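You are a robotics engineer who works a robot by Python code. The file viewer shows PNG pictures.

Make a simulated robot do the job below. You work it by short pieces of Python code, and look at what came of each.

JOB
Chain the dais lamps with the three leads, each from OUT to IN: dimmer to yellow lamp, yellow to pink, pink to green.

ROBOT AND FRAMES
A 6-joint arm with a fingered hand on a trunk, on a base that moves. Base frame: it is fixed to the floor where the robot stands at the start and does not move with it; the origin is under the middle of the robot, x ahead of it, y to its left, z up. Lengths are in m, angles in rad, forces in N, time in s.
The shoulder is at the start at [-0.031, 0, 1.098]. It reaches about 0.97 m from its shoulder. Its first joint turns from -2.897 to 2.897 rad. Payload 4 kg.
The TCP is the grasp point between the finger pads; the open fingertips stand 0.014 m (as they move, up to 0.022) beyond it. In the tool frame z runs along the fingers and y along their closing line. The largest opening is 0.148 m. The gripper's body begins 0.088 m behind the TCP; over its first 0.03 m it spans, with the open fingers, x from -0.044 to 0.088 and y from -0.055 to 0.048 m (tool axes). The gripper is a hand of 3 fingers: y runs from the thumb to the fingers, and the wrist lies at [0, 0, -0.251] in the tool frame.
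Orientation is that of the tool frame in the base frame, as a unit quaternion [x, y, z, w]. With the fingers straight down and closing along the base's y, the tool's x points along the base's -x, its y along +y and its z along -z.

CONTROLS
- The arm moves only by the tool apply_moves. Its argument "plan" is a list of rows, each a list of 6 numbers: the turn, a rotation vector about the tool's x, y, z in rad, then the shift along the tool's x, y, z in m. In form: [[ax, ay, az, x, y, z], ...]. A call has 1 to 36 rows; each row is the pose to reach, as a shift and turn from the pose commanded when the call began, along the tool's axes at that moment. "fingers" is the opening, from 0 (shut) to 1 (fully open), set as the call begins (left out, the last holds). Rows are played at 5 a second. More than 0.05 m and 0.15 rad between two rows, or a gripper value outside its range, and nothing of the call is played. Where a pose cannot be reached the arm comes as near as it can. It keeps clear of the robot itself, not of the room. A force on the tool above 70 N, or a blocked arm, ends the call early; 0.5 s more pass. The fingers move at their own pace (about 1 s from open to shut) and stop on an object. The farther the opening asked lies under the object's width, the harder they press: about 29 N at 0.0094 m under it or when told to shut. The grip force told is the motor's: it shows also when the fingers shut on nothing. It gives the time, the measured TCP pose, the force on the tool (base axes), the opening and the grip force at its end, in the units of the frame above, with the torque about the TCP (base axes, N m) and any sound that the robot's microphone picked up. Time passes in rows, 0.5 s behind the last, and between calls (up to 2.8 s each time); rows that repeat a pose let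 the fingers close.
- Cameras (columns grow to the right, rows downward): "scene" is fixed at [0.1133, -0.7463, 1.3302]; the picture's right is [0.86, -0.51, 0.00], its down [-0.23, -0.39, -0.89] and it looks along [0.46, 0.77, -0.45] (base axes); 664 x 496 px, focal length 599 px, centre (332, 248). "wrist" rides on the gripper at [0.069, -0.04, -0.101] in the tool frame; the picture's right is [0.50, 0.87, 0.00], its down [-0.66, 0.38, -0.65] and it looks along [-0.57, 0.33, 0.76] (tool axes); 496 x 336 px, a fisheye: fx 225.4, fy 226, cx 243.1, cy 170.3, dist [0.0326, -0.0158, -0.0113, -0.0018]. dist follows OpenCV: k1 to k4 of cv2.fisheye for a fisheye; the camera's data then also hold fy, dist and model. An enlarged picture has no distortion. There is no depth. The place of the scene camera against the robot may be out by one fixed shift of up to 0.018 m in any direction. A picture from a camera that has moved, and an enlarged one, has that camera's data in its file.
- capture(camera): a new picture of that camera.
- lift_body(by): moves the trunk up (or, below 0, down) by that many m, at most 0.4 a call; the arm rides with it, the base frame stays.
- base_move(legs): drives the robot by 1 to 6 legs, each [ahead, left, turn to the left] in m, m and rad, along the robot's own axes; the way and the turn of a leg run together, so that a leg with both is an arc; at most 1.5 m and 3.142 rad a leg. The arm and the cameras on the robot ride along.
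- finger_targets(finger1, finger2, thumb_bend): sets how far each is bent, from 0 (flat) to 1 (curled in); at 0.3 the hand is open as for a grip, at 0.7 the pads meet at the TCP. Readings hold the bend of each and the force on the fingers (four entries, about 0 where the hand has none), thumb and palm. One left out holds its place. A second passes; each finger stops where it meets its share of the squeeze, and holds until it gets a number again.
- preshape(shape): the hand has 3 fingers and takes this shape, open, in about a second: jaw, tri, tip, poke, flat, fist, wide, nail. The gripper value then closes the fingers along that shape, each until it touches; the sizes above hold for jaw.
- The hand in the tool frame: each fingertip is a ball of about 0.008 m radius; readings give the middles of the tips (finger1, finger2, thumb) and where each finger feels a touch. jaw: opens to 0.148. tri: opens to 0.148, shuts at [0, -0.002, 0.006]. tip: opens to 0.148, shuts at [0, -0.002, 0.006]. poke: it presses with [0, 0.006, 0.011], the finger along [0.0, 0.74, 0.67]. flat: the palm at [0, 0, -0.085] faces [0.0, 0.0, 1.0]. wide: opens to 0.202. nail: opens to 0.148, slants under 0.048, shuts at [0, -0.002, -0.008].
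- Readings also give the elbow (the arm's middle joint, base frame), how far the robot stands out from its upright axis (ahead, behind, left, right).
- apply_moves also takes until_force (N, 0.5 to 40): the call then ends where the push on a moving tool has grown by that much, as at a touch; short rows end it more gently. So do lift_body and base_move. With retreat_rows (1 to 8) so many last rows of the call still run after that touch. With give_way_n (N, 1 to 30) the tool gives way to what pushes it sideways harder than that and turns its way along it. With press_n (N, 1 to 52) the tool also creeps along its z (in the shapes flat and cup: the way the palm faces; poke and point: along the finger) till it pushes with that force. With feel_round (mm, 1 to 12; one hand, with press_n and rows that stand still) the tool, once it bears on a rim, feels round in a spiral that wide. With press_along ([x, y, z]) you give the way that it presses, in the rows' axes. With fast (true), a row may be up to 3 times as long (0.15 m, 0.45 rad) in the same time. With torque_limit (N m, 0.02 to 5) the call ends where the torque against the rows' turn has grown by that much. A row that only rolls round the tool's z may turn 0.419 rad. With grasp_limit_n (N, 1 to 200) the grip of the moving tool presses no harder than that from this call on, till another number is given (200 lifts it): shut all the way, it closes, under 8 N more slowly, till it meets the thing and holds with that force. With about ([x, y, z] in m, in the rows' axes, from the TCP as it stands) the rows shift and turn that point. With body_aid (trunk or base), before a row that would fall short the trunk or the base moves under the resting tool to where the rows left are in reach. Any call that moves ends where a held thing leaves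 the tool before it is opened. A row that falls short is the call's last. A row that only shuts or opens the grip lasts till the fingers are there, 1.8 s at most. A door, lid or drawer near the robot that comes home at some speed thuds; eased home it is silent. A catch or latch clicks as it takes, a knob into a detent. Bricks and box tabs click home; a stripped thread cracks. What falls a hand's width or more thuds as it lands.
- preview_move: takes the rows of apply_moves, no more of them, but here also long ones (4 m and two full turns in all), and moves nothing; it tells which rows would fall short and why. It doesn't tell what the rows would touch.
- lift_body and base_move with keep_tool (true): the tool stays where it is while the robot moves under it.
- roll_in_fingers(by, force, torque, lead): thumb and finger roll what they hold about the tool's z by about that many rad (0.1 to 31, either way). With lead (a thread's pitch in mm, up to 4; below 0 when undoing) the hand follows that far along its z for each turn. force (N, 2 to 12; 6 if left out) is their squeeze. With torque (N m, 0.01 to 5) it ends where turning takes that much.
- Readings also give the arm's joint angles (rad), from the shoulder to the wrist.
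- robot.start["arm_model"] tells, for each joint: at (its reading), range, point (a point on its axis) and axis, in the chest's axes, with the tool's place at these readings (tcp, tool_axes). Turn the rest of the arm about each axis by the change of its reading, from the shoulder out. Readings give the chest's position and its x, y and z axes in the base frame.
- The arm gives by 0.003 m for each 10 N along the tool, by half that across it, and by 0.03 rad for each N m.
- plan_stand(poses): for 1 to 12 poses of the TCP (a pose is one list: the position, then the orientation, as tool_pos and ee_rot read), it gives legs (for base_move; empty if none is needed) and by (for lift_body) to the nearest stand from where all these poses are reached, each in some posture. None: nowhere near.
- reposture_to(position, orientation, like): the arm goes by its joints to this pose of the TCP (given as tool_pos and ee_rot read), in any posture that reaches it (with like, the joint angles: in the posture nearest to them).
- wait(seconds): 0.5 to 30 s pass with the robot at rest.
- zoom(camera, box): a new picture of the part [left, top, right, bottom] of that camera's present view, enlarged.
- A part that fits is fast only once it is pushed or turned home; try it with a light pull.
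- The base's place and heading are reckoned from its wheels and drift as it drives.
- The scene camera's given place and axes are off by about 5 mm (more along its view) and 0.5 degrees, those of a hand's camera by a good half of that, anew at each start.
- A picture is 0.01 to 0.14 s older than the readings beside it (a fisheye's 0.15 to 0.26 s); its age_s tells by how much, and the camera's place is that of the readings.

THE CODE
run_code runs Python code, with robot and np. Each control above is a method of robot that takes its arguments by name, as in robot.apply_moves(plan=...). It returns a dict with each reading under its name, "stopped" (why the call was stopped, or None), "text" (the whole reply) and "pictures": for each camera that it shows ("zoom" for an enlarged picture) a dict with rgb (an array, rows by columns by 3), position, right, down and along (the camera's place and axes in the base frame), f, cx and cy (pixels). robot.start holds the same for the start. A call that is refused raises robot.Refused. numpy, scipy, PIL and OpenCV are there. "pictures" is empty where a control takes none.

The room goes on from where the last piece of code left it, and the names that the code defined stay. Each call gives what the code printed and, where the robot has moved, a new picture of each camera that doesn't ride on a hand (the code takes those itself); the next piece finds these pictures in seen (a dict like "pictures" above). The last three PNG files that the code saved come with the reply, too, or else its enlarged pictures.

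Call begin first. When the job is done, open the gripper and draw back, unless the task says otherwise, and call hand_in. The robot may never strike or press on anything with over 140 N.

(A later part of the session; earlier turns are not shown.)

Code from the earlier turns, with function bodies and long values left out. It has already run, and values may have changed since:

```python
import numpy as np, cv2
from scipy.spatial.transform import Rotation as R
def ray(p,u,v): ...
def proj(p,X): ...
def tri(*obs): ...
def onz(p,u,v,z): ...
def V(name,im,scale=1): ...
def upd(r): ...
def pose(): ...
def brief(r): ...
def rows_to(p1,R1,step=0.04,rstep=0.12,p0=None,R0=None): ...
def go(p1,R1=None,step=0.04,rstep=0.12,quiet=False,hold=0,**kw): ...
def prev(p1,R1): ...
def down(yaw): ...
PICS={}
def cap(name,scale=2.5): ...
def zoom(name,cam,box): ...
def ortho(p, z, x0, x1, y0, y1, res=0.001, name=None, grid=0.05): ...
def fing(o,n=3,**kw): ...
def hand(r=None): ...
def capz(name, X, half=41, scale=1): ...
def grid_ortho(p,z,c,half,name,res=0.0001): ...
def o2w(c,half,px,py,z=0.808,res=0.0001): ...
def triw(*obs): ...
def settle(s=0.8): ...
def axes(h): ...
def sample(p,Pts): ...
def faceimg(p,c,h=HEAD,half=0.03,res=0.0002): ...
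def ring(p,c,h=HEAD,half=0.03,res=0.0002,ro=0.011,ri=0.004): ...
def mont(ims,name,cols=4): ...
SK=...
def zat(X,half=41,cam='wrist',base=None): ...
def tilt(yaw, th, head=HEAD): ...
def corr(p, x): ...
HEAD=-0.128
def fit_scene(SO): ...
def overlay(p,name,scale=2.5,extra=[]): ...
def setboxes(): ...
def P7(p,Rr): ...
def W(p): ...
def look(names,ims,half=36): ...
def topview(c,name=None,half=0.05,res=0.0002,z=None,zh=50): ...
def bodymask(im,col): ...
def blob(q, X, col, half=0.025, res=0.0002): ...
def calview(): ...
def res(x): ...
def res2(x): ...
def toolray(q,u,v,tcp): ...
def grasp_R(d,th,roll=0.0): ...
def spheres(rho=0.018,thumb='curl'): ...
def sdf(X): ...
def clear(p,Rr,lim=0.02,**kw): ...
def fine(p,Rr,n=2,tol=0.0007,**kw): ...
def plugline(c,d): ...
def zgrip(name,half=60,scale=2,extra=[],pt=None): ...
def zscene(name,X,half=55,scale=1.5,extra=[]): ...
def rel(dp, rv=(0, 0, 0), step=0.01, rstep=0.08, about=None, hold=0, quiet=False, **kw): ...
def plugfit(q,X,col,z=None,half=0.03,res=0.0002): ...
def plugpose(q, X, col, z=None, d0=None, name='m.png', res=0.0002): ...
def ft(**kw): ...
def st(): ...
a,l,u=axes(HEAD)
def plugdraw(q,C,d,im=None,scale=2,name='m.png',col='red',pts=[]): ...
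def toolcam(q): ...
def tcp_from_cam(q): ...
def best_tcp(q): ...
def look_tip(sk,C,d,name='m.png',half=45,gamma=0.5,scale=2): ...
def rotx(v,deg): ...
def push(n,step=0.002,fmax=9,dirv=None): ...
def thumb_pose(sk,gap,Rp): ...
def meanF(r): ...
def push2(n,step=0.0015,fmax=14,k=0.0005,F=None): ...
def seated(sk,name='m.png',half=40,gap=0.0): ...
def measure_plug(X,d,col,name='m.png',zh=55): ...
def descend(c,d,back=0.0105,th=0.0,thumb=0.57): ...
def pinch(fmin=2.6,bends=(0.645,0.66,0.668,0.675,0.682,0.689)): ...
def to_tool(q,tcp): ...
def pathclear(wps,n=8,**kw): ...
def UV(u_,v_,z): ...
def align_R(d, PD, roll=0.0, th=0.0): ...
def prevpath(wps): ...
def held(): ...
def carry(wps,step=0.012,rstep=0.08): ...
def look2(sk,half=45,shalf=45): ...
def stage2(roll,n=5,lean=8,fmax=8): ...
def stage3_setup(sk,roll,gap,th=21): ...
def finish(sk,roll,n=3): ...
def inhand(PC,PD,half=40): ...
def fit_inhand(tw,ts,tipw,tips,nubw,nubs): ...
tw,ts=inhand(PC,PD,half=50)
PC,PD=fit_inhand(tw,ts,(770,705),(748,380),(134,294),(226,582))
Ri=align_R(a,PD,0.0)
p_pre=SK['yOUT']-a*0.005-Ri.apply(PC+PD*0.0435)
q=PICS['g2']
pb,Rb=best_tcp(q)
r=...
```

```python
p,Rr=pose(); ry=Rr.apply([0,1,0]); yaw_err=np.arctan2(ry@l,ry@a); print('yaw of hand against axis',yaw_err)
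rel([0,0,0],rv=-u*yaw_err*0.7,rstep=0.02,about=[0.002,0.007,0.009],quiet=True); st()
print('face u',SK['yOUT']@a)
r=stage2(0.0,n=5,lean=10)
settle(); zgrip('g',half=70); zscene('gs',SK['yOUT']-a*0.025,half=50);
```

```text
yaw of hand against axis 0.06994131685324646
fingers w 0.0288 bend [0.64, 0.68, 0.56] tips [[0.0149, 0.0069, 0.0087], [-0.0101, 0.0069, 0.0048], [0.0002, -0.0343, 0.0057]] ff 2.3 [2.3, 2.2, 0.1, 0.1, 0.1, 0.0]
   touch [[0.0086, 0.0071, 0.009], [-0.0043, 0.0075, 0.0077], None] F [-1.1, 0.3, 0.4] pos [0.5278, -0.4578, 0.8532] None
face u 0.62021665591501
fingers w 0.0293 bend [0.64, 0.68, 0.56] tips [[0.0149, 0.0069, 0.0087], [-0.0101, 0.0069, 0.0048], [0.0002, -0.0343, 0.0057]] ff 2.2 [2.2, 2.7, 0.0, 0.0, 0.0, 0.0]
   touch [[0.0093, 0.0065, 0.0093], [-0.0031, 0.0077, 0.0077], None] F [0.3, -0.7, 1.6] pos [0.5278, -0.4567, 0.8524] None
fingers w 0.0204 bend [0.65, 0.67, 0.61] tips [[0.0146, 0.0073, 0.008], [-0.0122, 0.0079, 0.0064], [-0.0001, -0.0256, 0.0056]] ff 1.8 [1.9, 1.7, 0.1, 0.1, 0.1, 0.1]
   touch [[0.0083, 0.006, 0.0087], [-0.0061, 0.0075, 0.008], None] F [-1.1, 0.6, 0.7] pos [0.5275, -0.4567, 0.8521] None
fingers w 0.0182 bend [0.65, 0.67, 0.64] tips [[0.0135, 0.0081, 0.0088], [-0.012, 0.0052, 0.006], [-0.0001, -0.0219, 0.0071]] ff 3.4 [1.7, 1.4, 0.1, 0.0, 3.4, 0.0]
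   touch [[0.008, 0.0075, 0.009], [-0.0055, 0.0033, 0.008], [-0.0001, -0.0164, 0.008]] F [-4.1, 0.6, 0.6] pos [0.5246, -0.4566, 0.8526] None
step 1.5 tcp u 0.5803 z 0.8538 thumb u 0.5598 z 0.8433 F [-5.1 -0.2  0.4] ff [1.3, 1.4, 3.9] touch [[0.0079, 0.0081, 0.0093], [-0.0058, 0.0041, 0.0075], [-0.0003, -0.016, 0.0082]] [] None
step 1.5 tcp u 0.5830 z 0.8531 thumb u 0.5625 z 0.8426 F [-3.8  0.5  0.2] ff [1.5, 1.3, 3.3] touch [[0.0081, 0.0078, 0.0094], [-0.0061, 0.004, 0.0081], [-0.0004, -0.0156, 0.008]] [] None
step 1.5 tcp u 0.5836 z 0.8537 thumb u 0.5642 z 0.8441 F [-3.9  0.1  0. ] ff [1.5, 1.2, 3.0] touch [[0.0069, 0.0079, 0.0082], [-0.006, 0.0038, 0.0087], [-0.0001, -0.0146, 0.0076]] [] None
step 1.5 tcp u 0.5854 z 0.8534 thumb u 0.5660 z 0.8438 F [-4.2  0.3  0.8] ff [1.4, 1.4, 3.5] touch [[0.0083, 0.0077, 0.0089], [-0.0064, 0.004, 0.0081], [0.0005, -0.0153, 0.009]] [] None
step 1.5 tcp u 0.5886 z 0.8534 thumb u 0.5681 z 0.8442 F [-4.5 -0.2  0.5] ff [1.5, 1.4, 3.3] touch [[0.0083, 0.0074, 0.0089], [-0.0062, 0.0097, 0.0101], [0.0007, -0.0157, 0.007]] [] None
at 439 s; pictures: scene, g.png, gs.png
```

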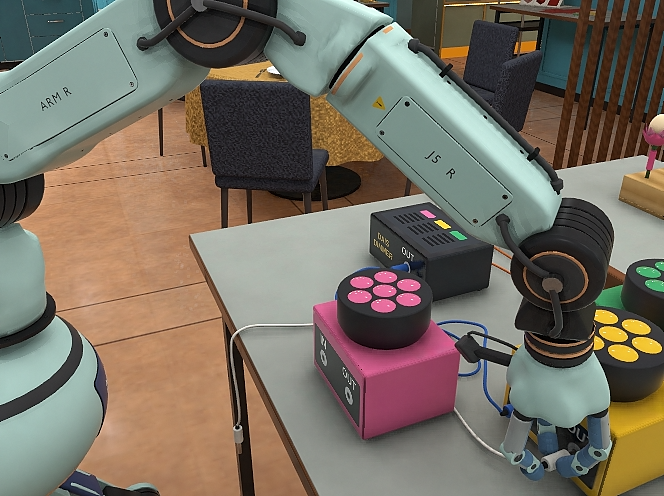

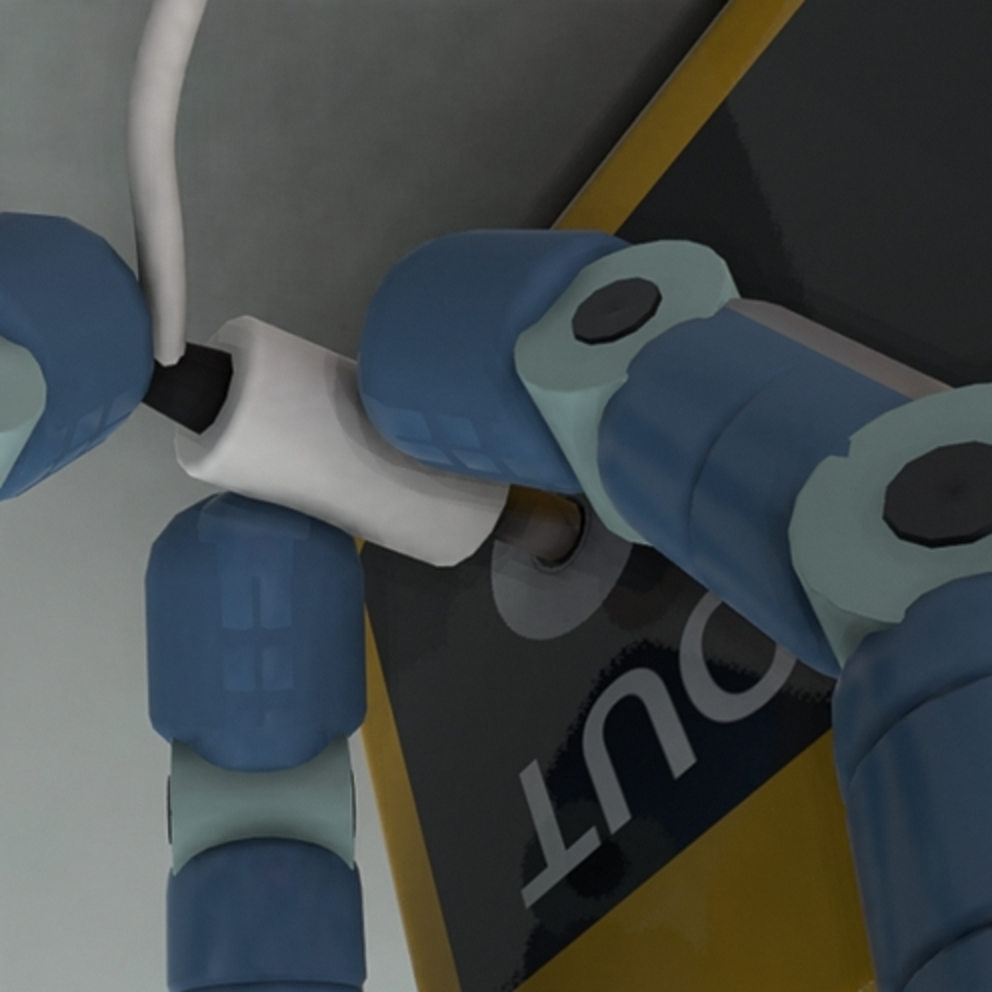

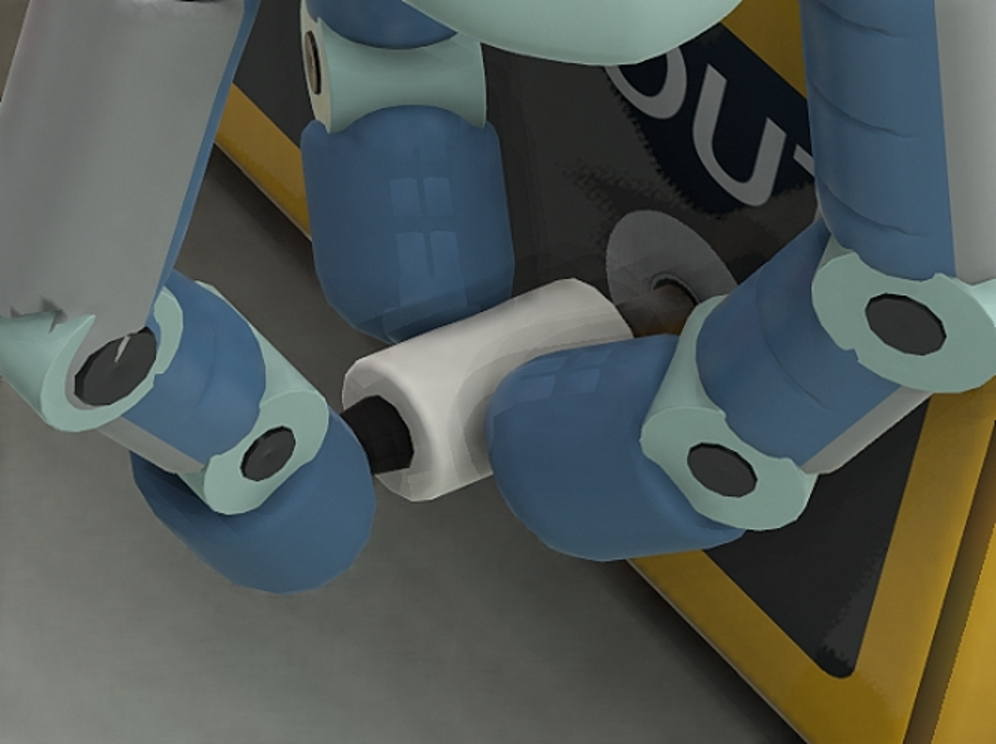

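```python
stage3_setup('yOUT',0.0,0.012)
zgrip('g0',half=70)
r=push2(17,fmax=13)
settle(); zgrip('g',half=70); zscene('gs',SK['yOUT']-a*0.025,half=50);
```

```text
fingers w 0.0278 bend [0.62, 0.63, 0.6] tips [[0.0207, 0.0108, 0.0072], [-0.0187, 0.011, 0.0055], [0.0, -0.027, 0.0052]] ff 0.1 [0.1, 0.1, 0.1, 0.1, 0.0, 0.0]
   touch None F [0.2, -0.4, 0.5] pos [0.5322, -0.4568, 0.8527] None
clear {} {'f1-y': 0.0065, 'f2-y': 0.0065}
fingers w 0.0172 bend [0.62, 0.62, 0.67] tips [[0.0207, 0.0108, 0.0072], [-0.0193, 0.0119, 0.006], [0.0, -0.0133, 0.0061]] ff 0.0 [0.0, 0.1, 0.0, 0.0, 0.0, 0.0]
   touch None F [0.6, 0.0, 0.0] pos [0.5176, -0.4562, 0.8542] None
step 1.5 tcp u 0.5727 z 0.8540 thumb u 0.5624 z 0.8435 F [ 0.1  0.2 -0.1] ff [0.1, 0.0, 0.0] touch None [] None
step 1.5 tcp u 0.5740 z 0.8539 thumb u 0.5638 z 0.8434 F [0.1 0.1 0. ] ff [0.0, 0.1, 0.0] touch None [] None
step 1.5 tcp u 0.5759 z 0.8548 thumb u 0.5657 z 0.8443 F [-0.1 -0.1  0.1] ff [0.0, 0.0, 0.0] touch None [] None
step 1.5 tcp u 0.5752 z 0.8551 thumb u 0.5651 z 0.8450 F [-0.9  0.3 -0.2] ff [0.1, 0.0, 0.5] touch [None, None, [-0.0004, -0.0073, 0.0079]] [] None
step 1.5 tcp u 0.5779 z 0.8541 thumb u 0.5658 z 0.8456 F [-2.9  0.   0.4] ff [0.0, 0.0, 1.5] touch [None, None, [0.0003, -0.0067, 0.0058]] [] None
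step 1.5 tcp u 0.5768 z 0.8562 thumb u 0.5671 z 0.8470 F [-3.9  0.3  0.9] ff [0.0, 0.0, 6.3] touch [None, None, [0.0006, -0.0086, 0.0088]] [] None
step 1.5 tcp u 0.5792 z 0.8565 thumb u 0.5693 z 0.8463 F [-7.9 -0.5  2.8] ff [0.0, 0.0, 8.0] touch [None, None, [0.0011, -0.0099, 0.0102]] [] None
step 0.0 tcp u 0.5785 z 0.8575 thumb u 0.5685 z 0.8473 F [-6.7 -1.1  2.2] ff [0.0, 0.0, 6.2] touch [None, None, [0.0009, -0.0103, 0.011]] [] None
step 0.0 tcp u 0.5785 z 0.8576 thumb u 0.5685 z 0.8474 F [-6.5 -0.2  2. ] ff [0.1, 0.0, 6.2] touch [None, None, [0.0004, -0.0104, 0.0118]] [] None
step 0.0 tcp u 0.5791 z 0.8583 thumb u 0.5706 z 0.8507 F [-5.  -0.4  3.2] ff [0.0, 0.1, 7.1] touch [None, None, [0.0019, -0.0125, 0.0126]] [] None
step 0.0 tcp u 0.5795 z 0.8605 thumb u 0.5698 z 0.8521 F [-3.8 -0.1  0.6] ff [0.0, 0.0, 4.2] touch [None, None, [0.003, -0.0139, 0.0137]] [] None
step 1.5 tcp u 0.5800 z 0.8606 thumb u 0.5702 z 0.8522 F [-5.4 -0.4  1.9] ff [0.0, 0.0, 6.1] touch [None, None, [0.0014, -0.0128, 0.0136]] [] None
step 1.5 tcp u 0.5812 z 0.8614 thumb u 0.5708 z 0.8510 F [-6.4  0.1  1.4] ff [0.1, 0.0, 7.3] touch [None, None, [0.0014, -0.0141, 0.0141]] [] None
step 1.5 tcp u 0.5825 z 0.8634 thumb u 0.5721 z 0.8531 F [-6.9 -0.2  1. ] ff [0.1, 0.1, 7.5] touch [None, None, [0.0035, -0.0153, 0.0142]] [] None
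step 1.5 tcp u 0.5847 z 0.8620 thumb u 0.5719 z 0.8502 F [-8.3  0.9  1.2] ff [0.0, 0.0, 9.4] touch [None, None, [0.0025, -0.0169, 0.0158]] [] None
step 1.5 tcp u 0.5854 z 0.8627 thumb u 0.5721 z 0.8494 F [-9.1  0.2  1.2] ff [0.0, 0.0, 10.4] touch [None, None, [0.0029, -0.02, 0.0156]] [] None
step 1.5 tcp u 0.5866 z 0.8640 thumb u 0.5721 z 0.8505 F [-10.1  -0.    0.8] ff [0.1, 0.1, 10.9] touch [None, None, [0.0033, -0.0194, 0.0161]] [] None
at 465 s; pictures: scene, g0.png, g.png, gs.png
```

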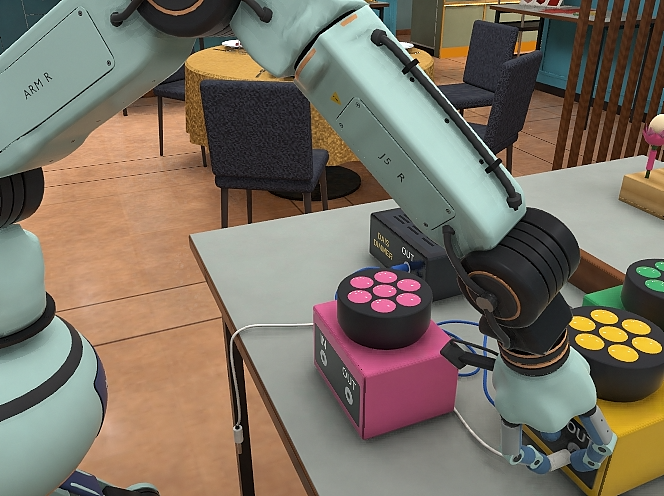

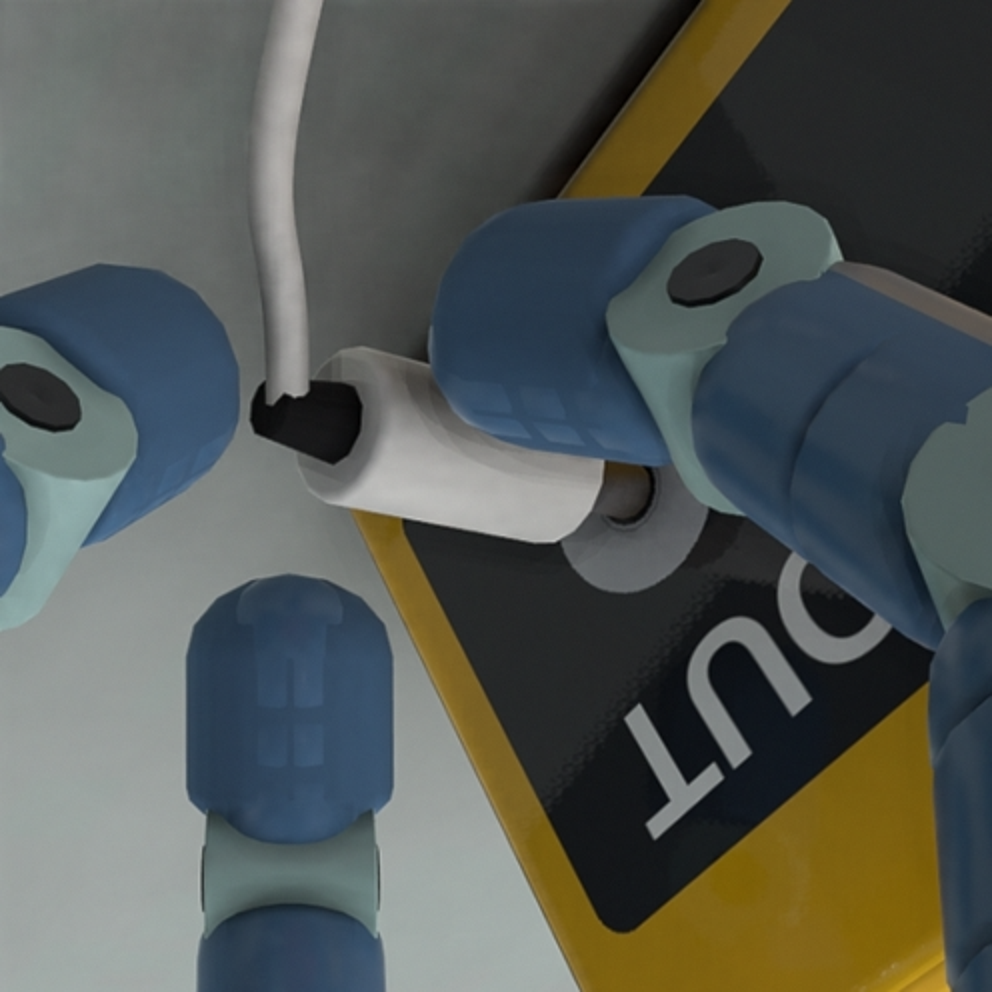

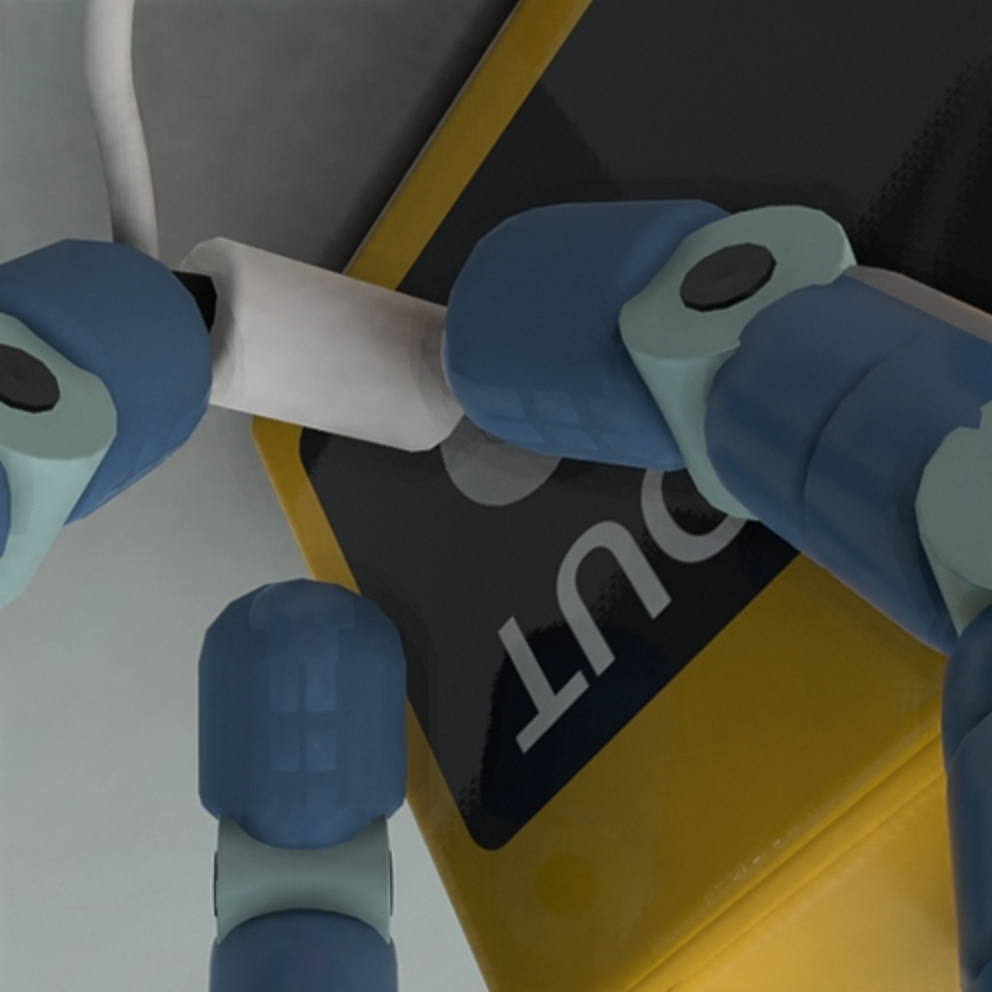

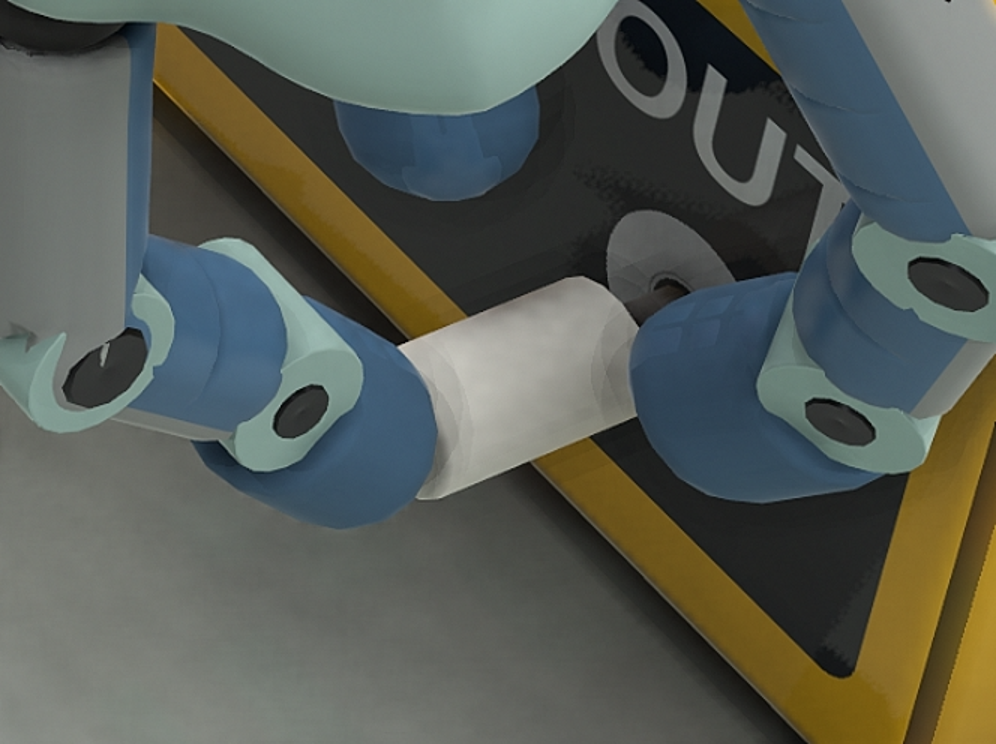

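```python
rel(-a*0.016,step=0.003,quiet=True); ft(thumb_bend=0.66); ft(thumb_bend=0.675); settle()
def thumb_at(sk,gap,dl=0.0,dz=0.0,roll=0.0):
    a,l,u=axes(HEAD); Rr_=R.from_rotvec(a*roll)
    q=W(robot.capture(camera='wrist')['pictures']['wrist']); q['tcp']=pose(); pb,Rb=best_tcp(q)
    th=pb+Rb.apply([0,-0.0132,0.006]); tgt=SK[sk]-a*(0.0425+gap)+Rr_.apply(l*dl+u*dz)
    e=tgt-th; print('thumb move',np.round([e@a*1000,e@l*1000,e[2]*1000],1))
    rel(e,step=0.003,hold=1,quiet=True); settle(); st()
thumb_at('yOUT',0.015,dl=0.0007,dz=-0.002)
zgrip('g0',half=70); zscene('gs0',SK['yOUT']-a*0.03,half=50);
```

```text
fingers w 0.0185 bend [0.62, 0.62, 0.66] tips [[0.0207, 0.0108, 0.0072], [-0.0193, 0.0119, 0.006], [0.0001, -0.015, 0.006]] ff 0.1 [0.0, 0.0, 0.1, 0.0, 0.0, 0.0]
   touch None F [0.1, 0.3, -0.4] pos [0.5198, -0.4564, 0.8643] None
fingers w 0.017 bend [0.62, 0.62, 0.67] tips [[0.0207, 0.0108, 0.0072], [-0.0193, 0.0119, 0.006], [-0.0005, -0.0127, 0.0063]] ff 0.0 [0.0, 0.1, 0.1, 0.0, 0.0, 0.1]
   touch None F [0.2, 0.2, 0.3] pos [0.5198, -0.4564, 0.8643] None
thumb move [ -1.2   2.5 -13. ]
fingers w 0.017 bend [0.62, 0.62, 0.67] tips [[0.0207, 0.0108, 0.0072], [-0.0193, 0.0119, 0.006], [-0.0005, -0.0127, 0.0063]] ff 0.1 [0.0, 0.1, 0.0, 0.1, 0.0, 0.0]
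   touch None F [0.1, 0.0, 0.1] pos [0.5195, -0.4537, 0.8512] None
at 472 s; pictures: scene, g0.png, gs0.png
```

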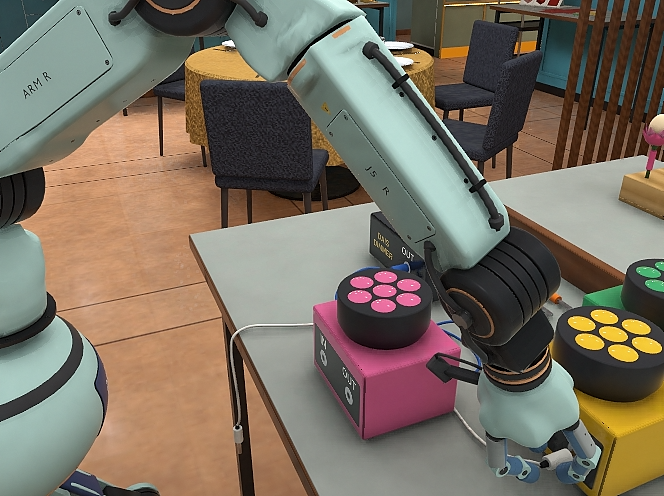

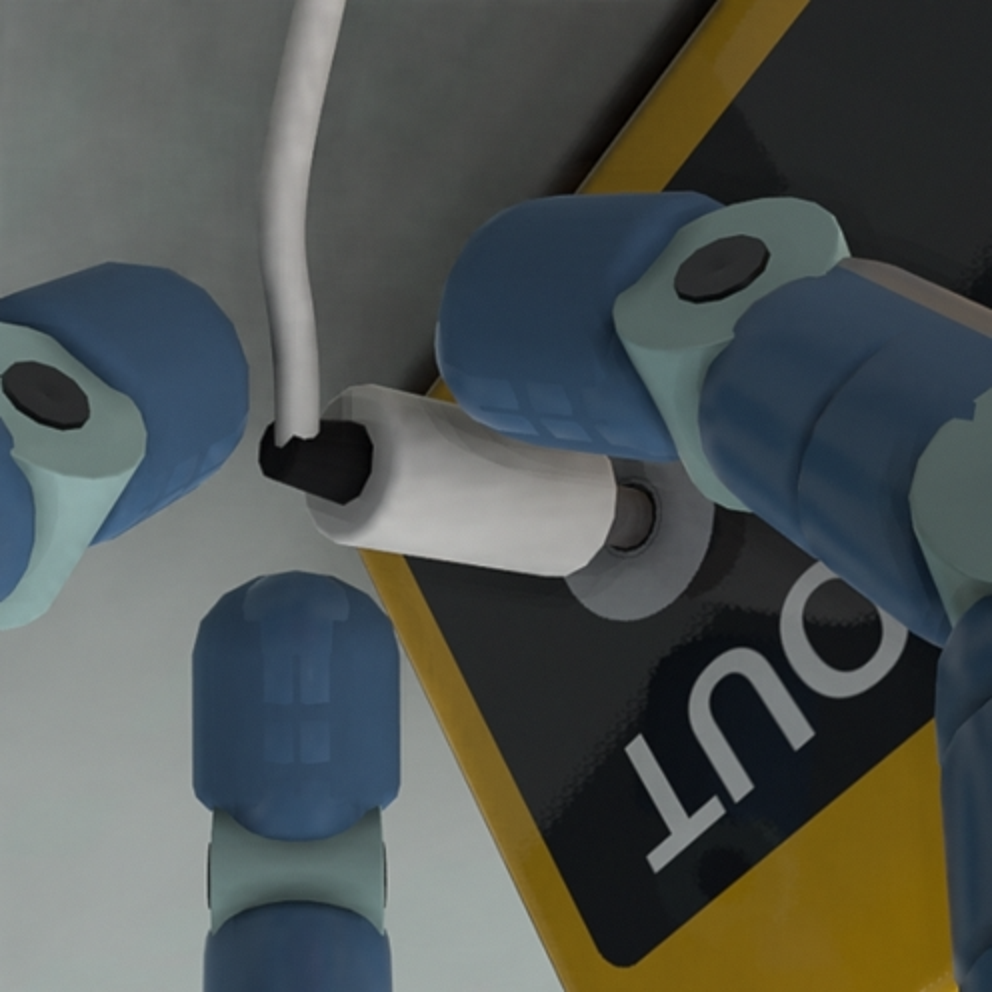

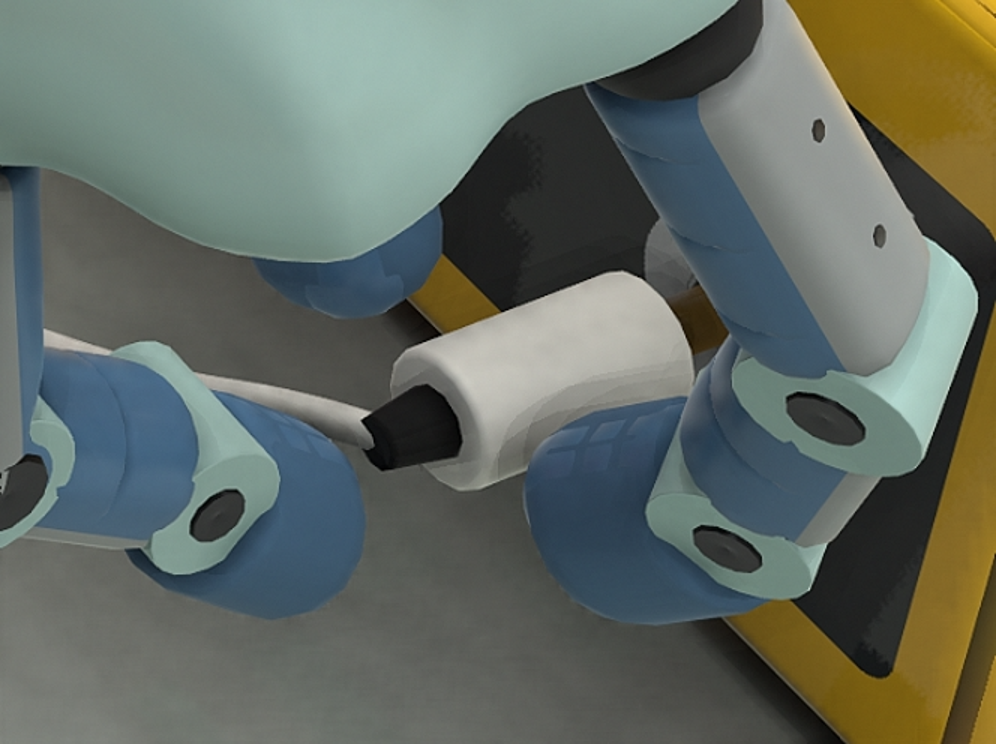

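```python
def push3(n,step=0.0015,fmax=13,k=0.0004,lim=0.002):
    a,l,u=axes(HEAD); F=meanF(settle(0.6)); cum=np.zeros(2); snap=False; stuck=0
    for i in range(n):
        side=np.clip(F[1:]*k,-0.001,0.001); side=np.clip(cum+side,-lim,lim)-cum; cum+=side
        s_=step if (-F[0]<fmax and np.hypot(*F[1:])<2.5) else 0
        r=rel(a*s_+l*side[0]+u*side[1],step=0.001,hold=3,quiet=True)
        F=meanF(r); p,Rr=pose(); th=p+Rr.apply(r['fingertips'][2])
        extra=[s for s in r['text'].split('\n') if 'heard' in s]
        print('step %.1f'%(s_*1000),'cum',(cum*1000).round(1),'thumb u %.4f z %.4f'%(th@a,th[2]),'F',F.round(1),'ff',[r['finger forces'][k_] for k_ in(0,1,4)],'tip',r['fingertips'][2],'touch',r.get('touch'),extra,r['stopped'])
        stuck=stuck+1 if s_==0 else 0
        if r['stopped'] or extra or stuck>=3: break
    return r
rel(u*0.0018,hold=1,quiet=True)
r=push3(15)
settle(); zgrip('g',half=70); zscene('gs',SK['yOUT']-a*0.025,half=50);
```

```text
step 1.5 cum [0.1 0.1] thumb u 0.5653 z 0.8427 F [ 0.1 -0.1 -0. ] ff [0.0, 0.0, 0.0] tip [-0.0005, -0.0127, 0.0063] touch None [] None
step 1.5 cum [0.1 0.1] thumb u 0.5659 z 0.8425 F [-0.  -0.6  0.1] ff [0.0, 0.0, 0.1] tip [-0.0001, -0.0137, 0.0067] touch None [] None
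step 1.5 cum [-0.2  0.1] thumb u 0.5668 z 0.8417 F [-1.3 -0.2 -0. ] ff [0.0, 0.0, 0.2] tip [-0.0001, -0.0137, 0.0067] touch None [] None
step 1.5 cum [-0.3  0.1] thumb u 0.5679 z 0.8429 F [-4.6  0.3 -0.3] ff [0.0, 0.0, 2.0] tip [0.0, -0.0124, 0.0056] touch [None, None, [-0.0004, -0.0074, 0.009]] [] None
step 1.5 cum [-0.1 -0. ] thumb u 0.5681 z 0.8423 F [-7.1  0.7  0.5] ff [0.0, 0.1, 2.5] tip [0.0002, -0.0137, 0.0053] touch [None, None, [0.0002, -0.008, 0.0084]] [] None
step 1.5 cum [0.1 0.2] thumb u 0.5679 z 0.8451 F [-8.1  0.4 -0. ] ff [0.0, 0.1, 2.1] tip [-0.0006, -0.0147, 0.0013] touch [None, None, [-0.0011, -0.0093, 0.0056]] [] None
step 1.5 cum [0.3 0.1] thumb u 0.5685 z 0.8423 F [-9.6  0.   0.2] ff [0.0, 0.0, 4.6] tip [-0.0009, -0.0152, 0.0062] touch [None, None, [-0.0001, -0.0087, 0.0083]] [] None
step 1.5 cum [0.3 0.2] thumb u 0.5695 z 0.8415 F [-11.2   0.3   0.6] ff [0.0, 0.0, 5.5] tip [-0.0009, -0.0152, 0.0062] touch [None, None, [0.0007, -0.0106, 0.0076]] [] None
step 1.5 cum [0.5 0.5] thumb u 0.5720 z 0.8421 F [-9.6  0.6  0.4] ff [0.0, 0.0, 4.3] tip [-0.0009, -0.0152, 0.0062] touch [None, None, [0.0, -0.01, 0.0082]] [] None
step 1.5 cum [0.7 0.6] thumb u 0.5726 z 0.8432 F [-9.2 -0.   0.3] ff [0.0, 0.0, 4.4] tip [-0.0009, -0.0152, 0.0062] touch [None, None, [0.0003, -0.0105, 0.0083]] [] None
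step 1.5 cum [0.7 0.7] thumb u 0.5739 z 0.8419 F [-9.1  0.1  0.3] ff [0.0, 0.1, 4.1] tip [-0.0009, -0.0152, 0.0062] touch [None, None, [-0.0005, -0.0107, 0.0076]] [] None
step 1.5 cum [0.8 0.8] thumb u 0.5758 z 0.8412 F [-9.5 -0.6  0.9] ff [0.1, 0.0, 4.3] tip [-0.0009, -0.0152, 0.0062] touch [None, None, [0.001, -0.0087, 0.0078]] [] None
step 1.5 cum [0.5 1.2] thumb u 0.5763 z 0.8407 F [-9.5  0.6  0.2] ff [0.0, 0.1, 4.2] tip [-0.0009, -0.0152, 0.0062] touch [None, None, [0.0001, -0.0091, 0.0079]] [] None
step 1.5 cum [0.8 1.3] thumb u 0.5781 z 0.8428 F [-8.9 -0.1  0.4] ff [0.0, 0.0, 4.2] tip [-0.0009, -0.0152, 0.0062] touch [None, None, [-0.0004, -0.0094, 0.0077]] ['heard: snap'] None
at 490 s; pictures: scene, g.png, gs.png
```

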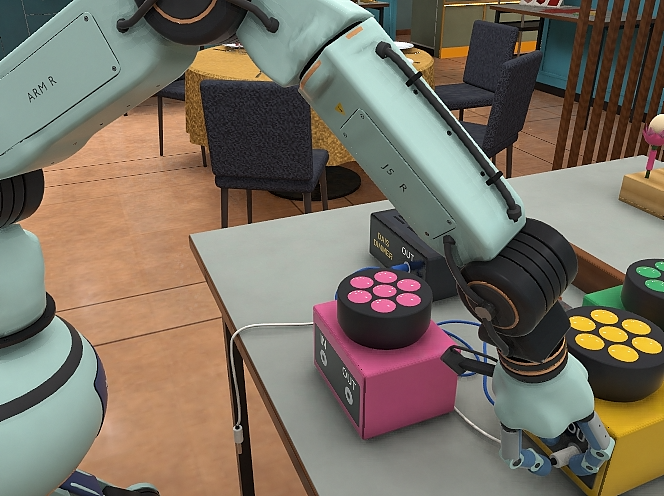

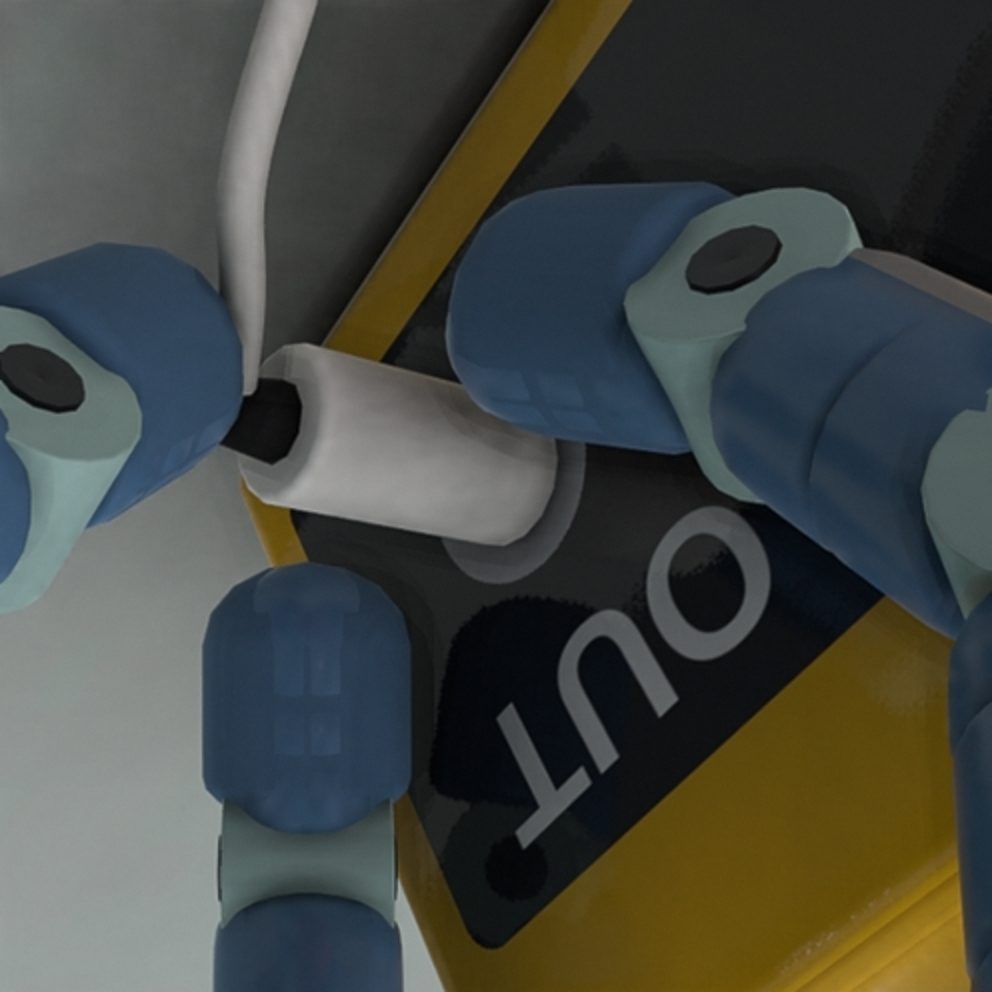

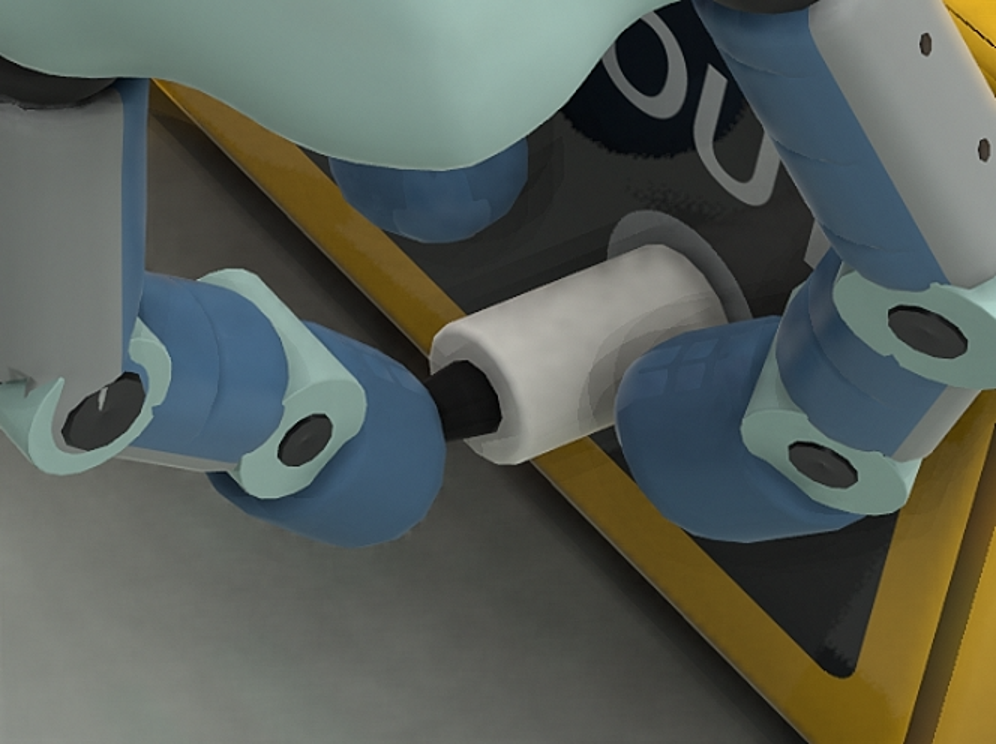

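```python
def finish(sk,roll,n=3):
    a,l,u=axes(HEAD); up=R.from_rotvec(a*roll).apply(u)
    r=push3(n,step=0.0012,fmax=12.0,lim=0.001)
    rel(-a*0.012,step=0.003,quiet=True)
    ft(finger1=0.6,finger2=0.6,thumb_bend=0.6)
    rel(up*0.045,step=0.008,until_force=5); settle()
finish('yOUT',0.0)
seated('yOUT')
p,Rr=pose()
WP=[(p+u*0.12-a*0.01,Rr),(UV(0.50,-0.2,1.05),grasp_R(a,0)),(UV(0.42,0.02,1.02),down(-0.9))]
print(pathclear([pose()]+WP,rho=0.027,thumb=0.027))
for p_,R_ in WP: go(p_,R_,step=0.03,quiet=True,grasp_limit_n=8)
fing(1.0); settle(); q=W(cap('w'))
ortho(q,0.802,0.25,0.75,-0.4,0.3,res=0.0007,name='o.png');
```

```text
step 1.2 cum [0.2 0.2] thumb u 0.5787 z 0.8414 F [-11.4  -0.8   1. ] ff [0.1, 0.0, 5.5] tip [-0.0009, -0.0152, 0.0062] touch [None, None, [-0.0005, -0.0102, 0.0084]] [] None
step 1.2 cum [-0.1  0.6] thumb u 0.5796 z 0.8414 F [-12.9  -1.1   1.8] ff [0.0, 0.0, 6.3] tip [-0.0005, -0.0157, 0.0076] touch [None, None, [0.0001, -0.011, 0.0084]] [] None
step 0.0 cum [-0.6  1. ] thumb u 0.5796 z 0.8416 F [-11.7   0.3   0.8] ff [0.1, 0.1, 5.6] tip [-0.0005, -0.0157, 0.0076] touch [None, None, [-0.0004, -0.011, 0.0083]] [] None
fingers w 0.0305 bend [0.6, 0.6, 0.6] tips [[0.0231, 0.0131, 0.0054], [-0.0234, 0.013, 0.0055], [0.0001, -0.026, 0.0056]] ff 0.2 [0.0, 0.1, 0.1, 0.0, 0.0, 0.0]
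   touch None F [0.1, -0.5, 0.2] pos [0.5299, -0.4545, 0.8547] None
t 498.1 pos [0.5307, -0.4545, 0.8993] q [0.74, 0.648, 0.119, 0.137] F [-0.5, 1.0, -0.6] T [0.01, -0.02, 0.02] w 0.0306 ff 0.0 stop None
{'f1-y': 0.0113, 'f2-y': 0.0114, 'pin-y': 0.0005}
at 507 s; pictures: scene, m.png, w.png, o.png
```

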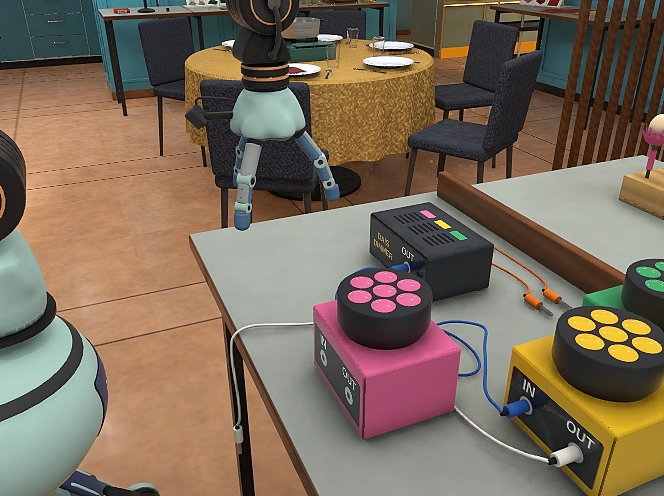

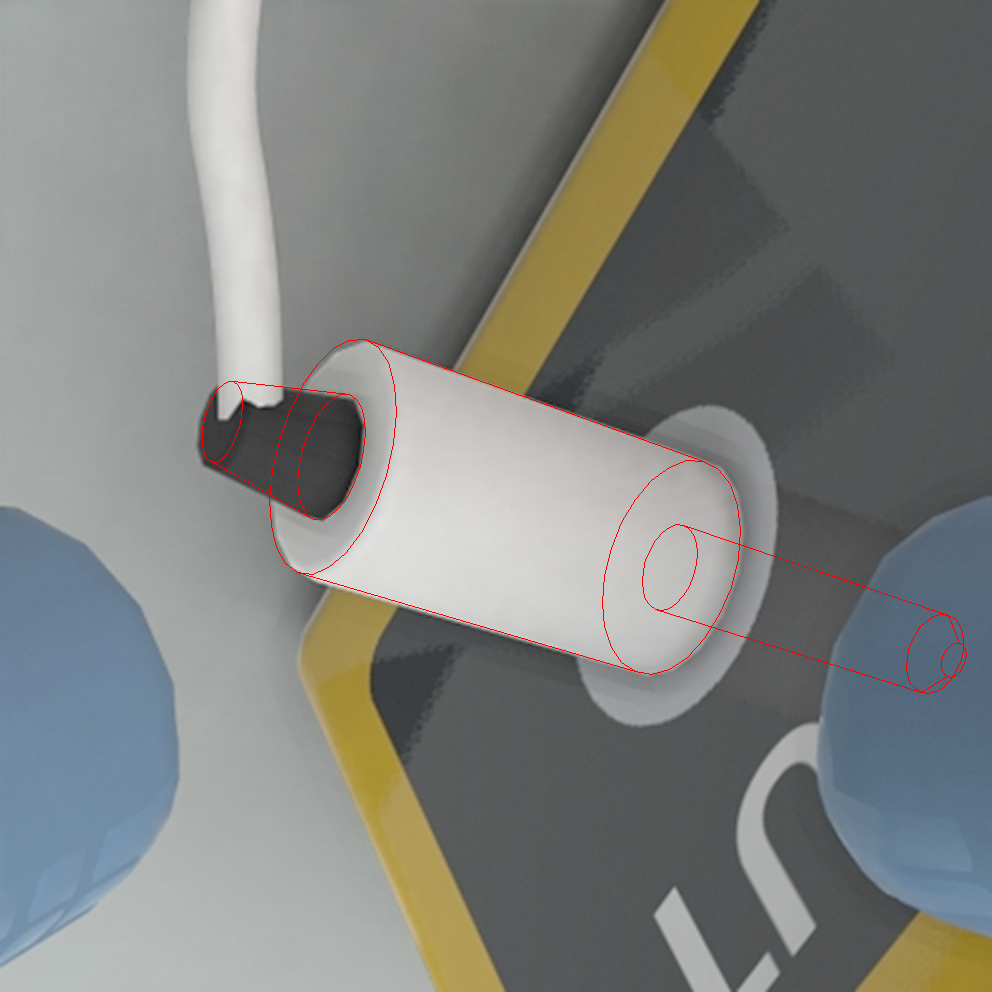

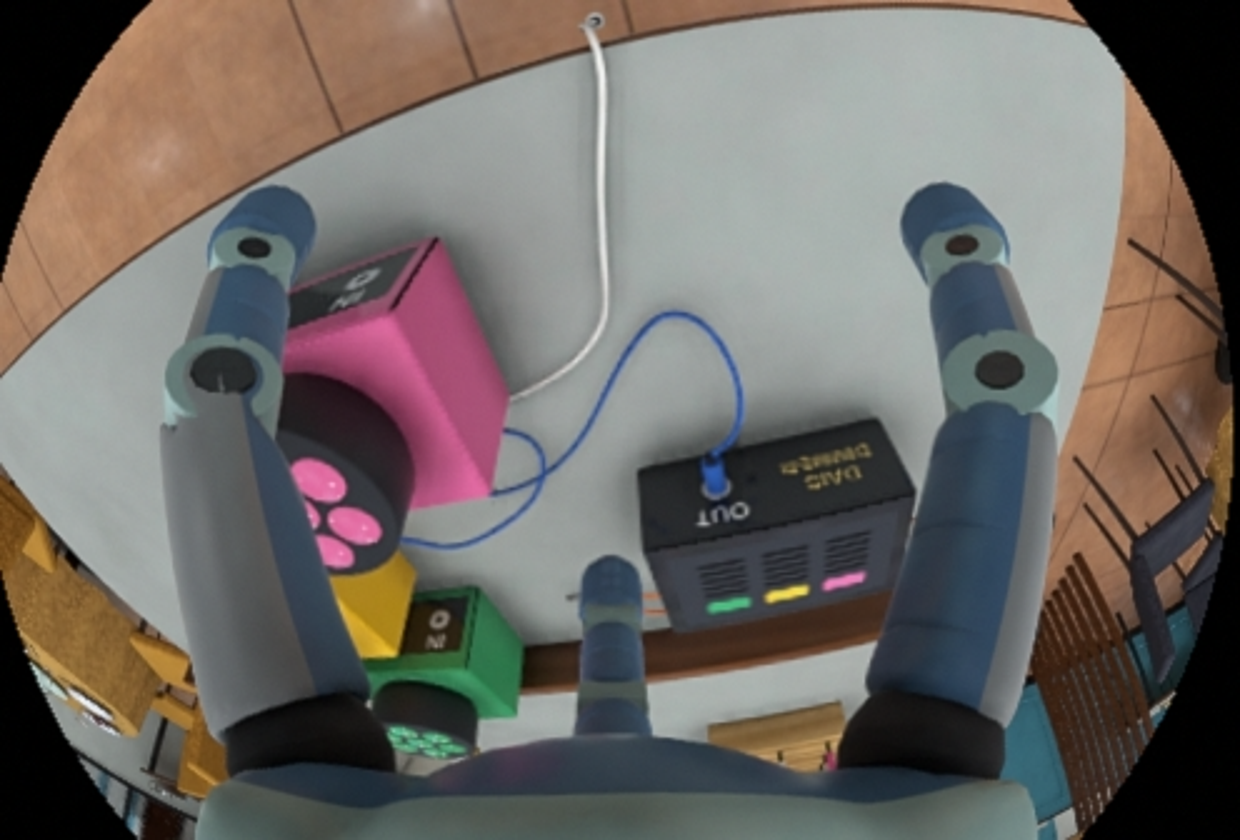

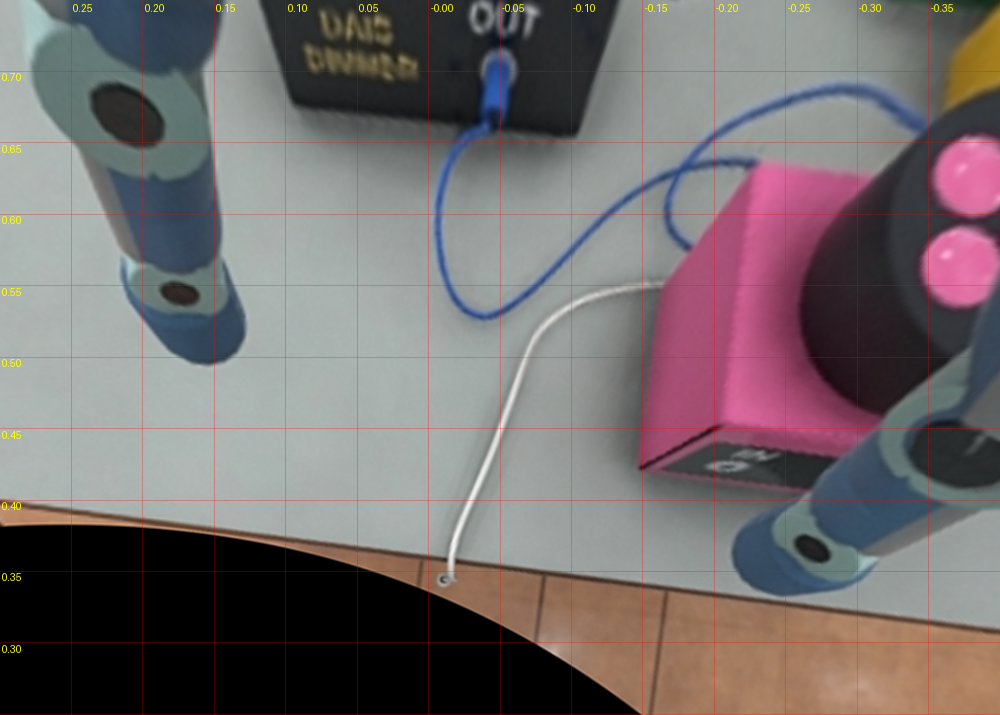

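```python
go(UV(0.50,0.03,1.05),down(-0.9),quiet=True)
r=upd(robot.base_move(legs=[[-0.12,0,0]])); print(r['robot x, y, heading'],r['stopped'])
settle(1.0)
OBS=[];ims=[]
go([0.33,-0.15,1.02],down(-0.9)); settle(); look(['pIN','pOUT'],ims)
go([0.32,-0.30,1.0],down(-0.1)); settle(); look(['pIN','pOUT'],ims)
go([0.30,-0.1,0.97],down(-1.2)); settle(); look(['pIN','pOUT'],ims)
go([0.33,-0.0,0.90],down(-1.7)); settle(); 
E=np.array([0.352,-0.015,0.795])
zgrip('e1',half=70,pt=E); zscene('es',E-u*0.07,half=110);
mont(ims,'m.png',6)
```

```text
[-0.0157, 0.0007, 0.004] None
t 512.0 pos [0.3314, -0.1498, 1.0209] q [0.433, 0.901, 0.002, -0.003] F [-0.3, 0.0, -0.2] T [-0.03, 0.03, 0.01] w 0.1478 ff 0.1 stop None
pIN [-0.0001 -0.0008  0.0008] 0.99
pOUT [-0.0001 -0.0006  0.0016] 0.99
t 514.7 pos [0.3177, -0.2999, 1.0002] q [0.05, 0.999, 0.002, 0.001] F [0.1, 0.0, -0.1] T [0.01, -0.03, -0.01] w 0.1478 ff 0.1 stop None
pIN [-0.0001 -0.0004 -0.0006] 0.98
pOUT [-0.0001 -0.001  -0.0002] 0.98
t 517.9 pos [0.3001, -0.1012, 0.968] q [0.567, 0.823, -0.001, 0.001] F [-0.1, -1.2, -0.3] T [-0.01, 0.0, -0.01] w 0.1478 ff 0.0 stop None
pIN [0.0001 0.0004 0.0008] 0.98
pOUT [0.0001 0.0006 0.001 ] 0.98
t 520.1 pos [0.3275, -0.0012, 0.9003] q [0.749, 0.662, -0.003, 0.0] F [0.1, -0.4, 0.3] T [0.02, 0.03, 0.01] w 0.1478 ff 0.1 stop None
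at 521 s; pictures: scene, e1.png, es.png, m.png
```

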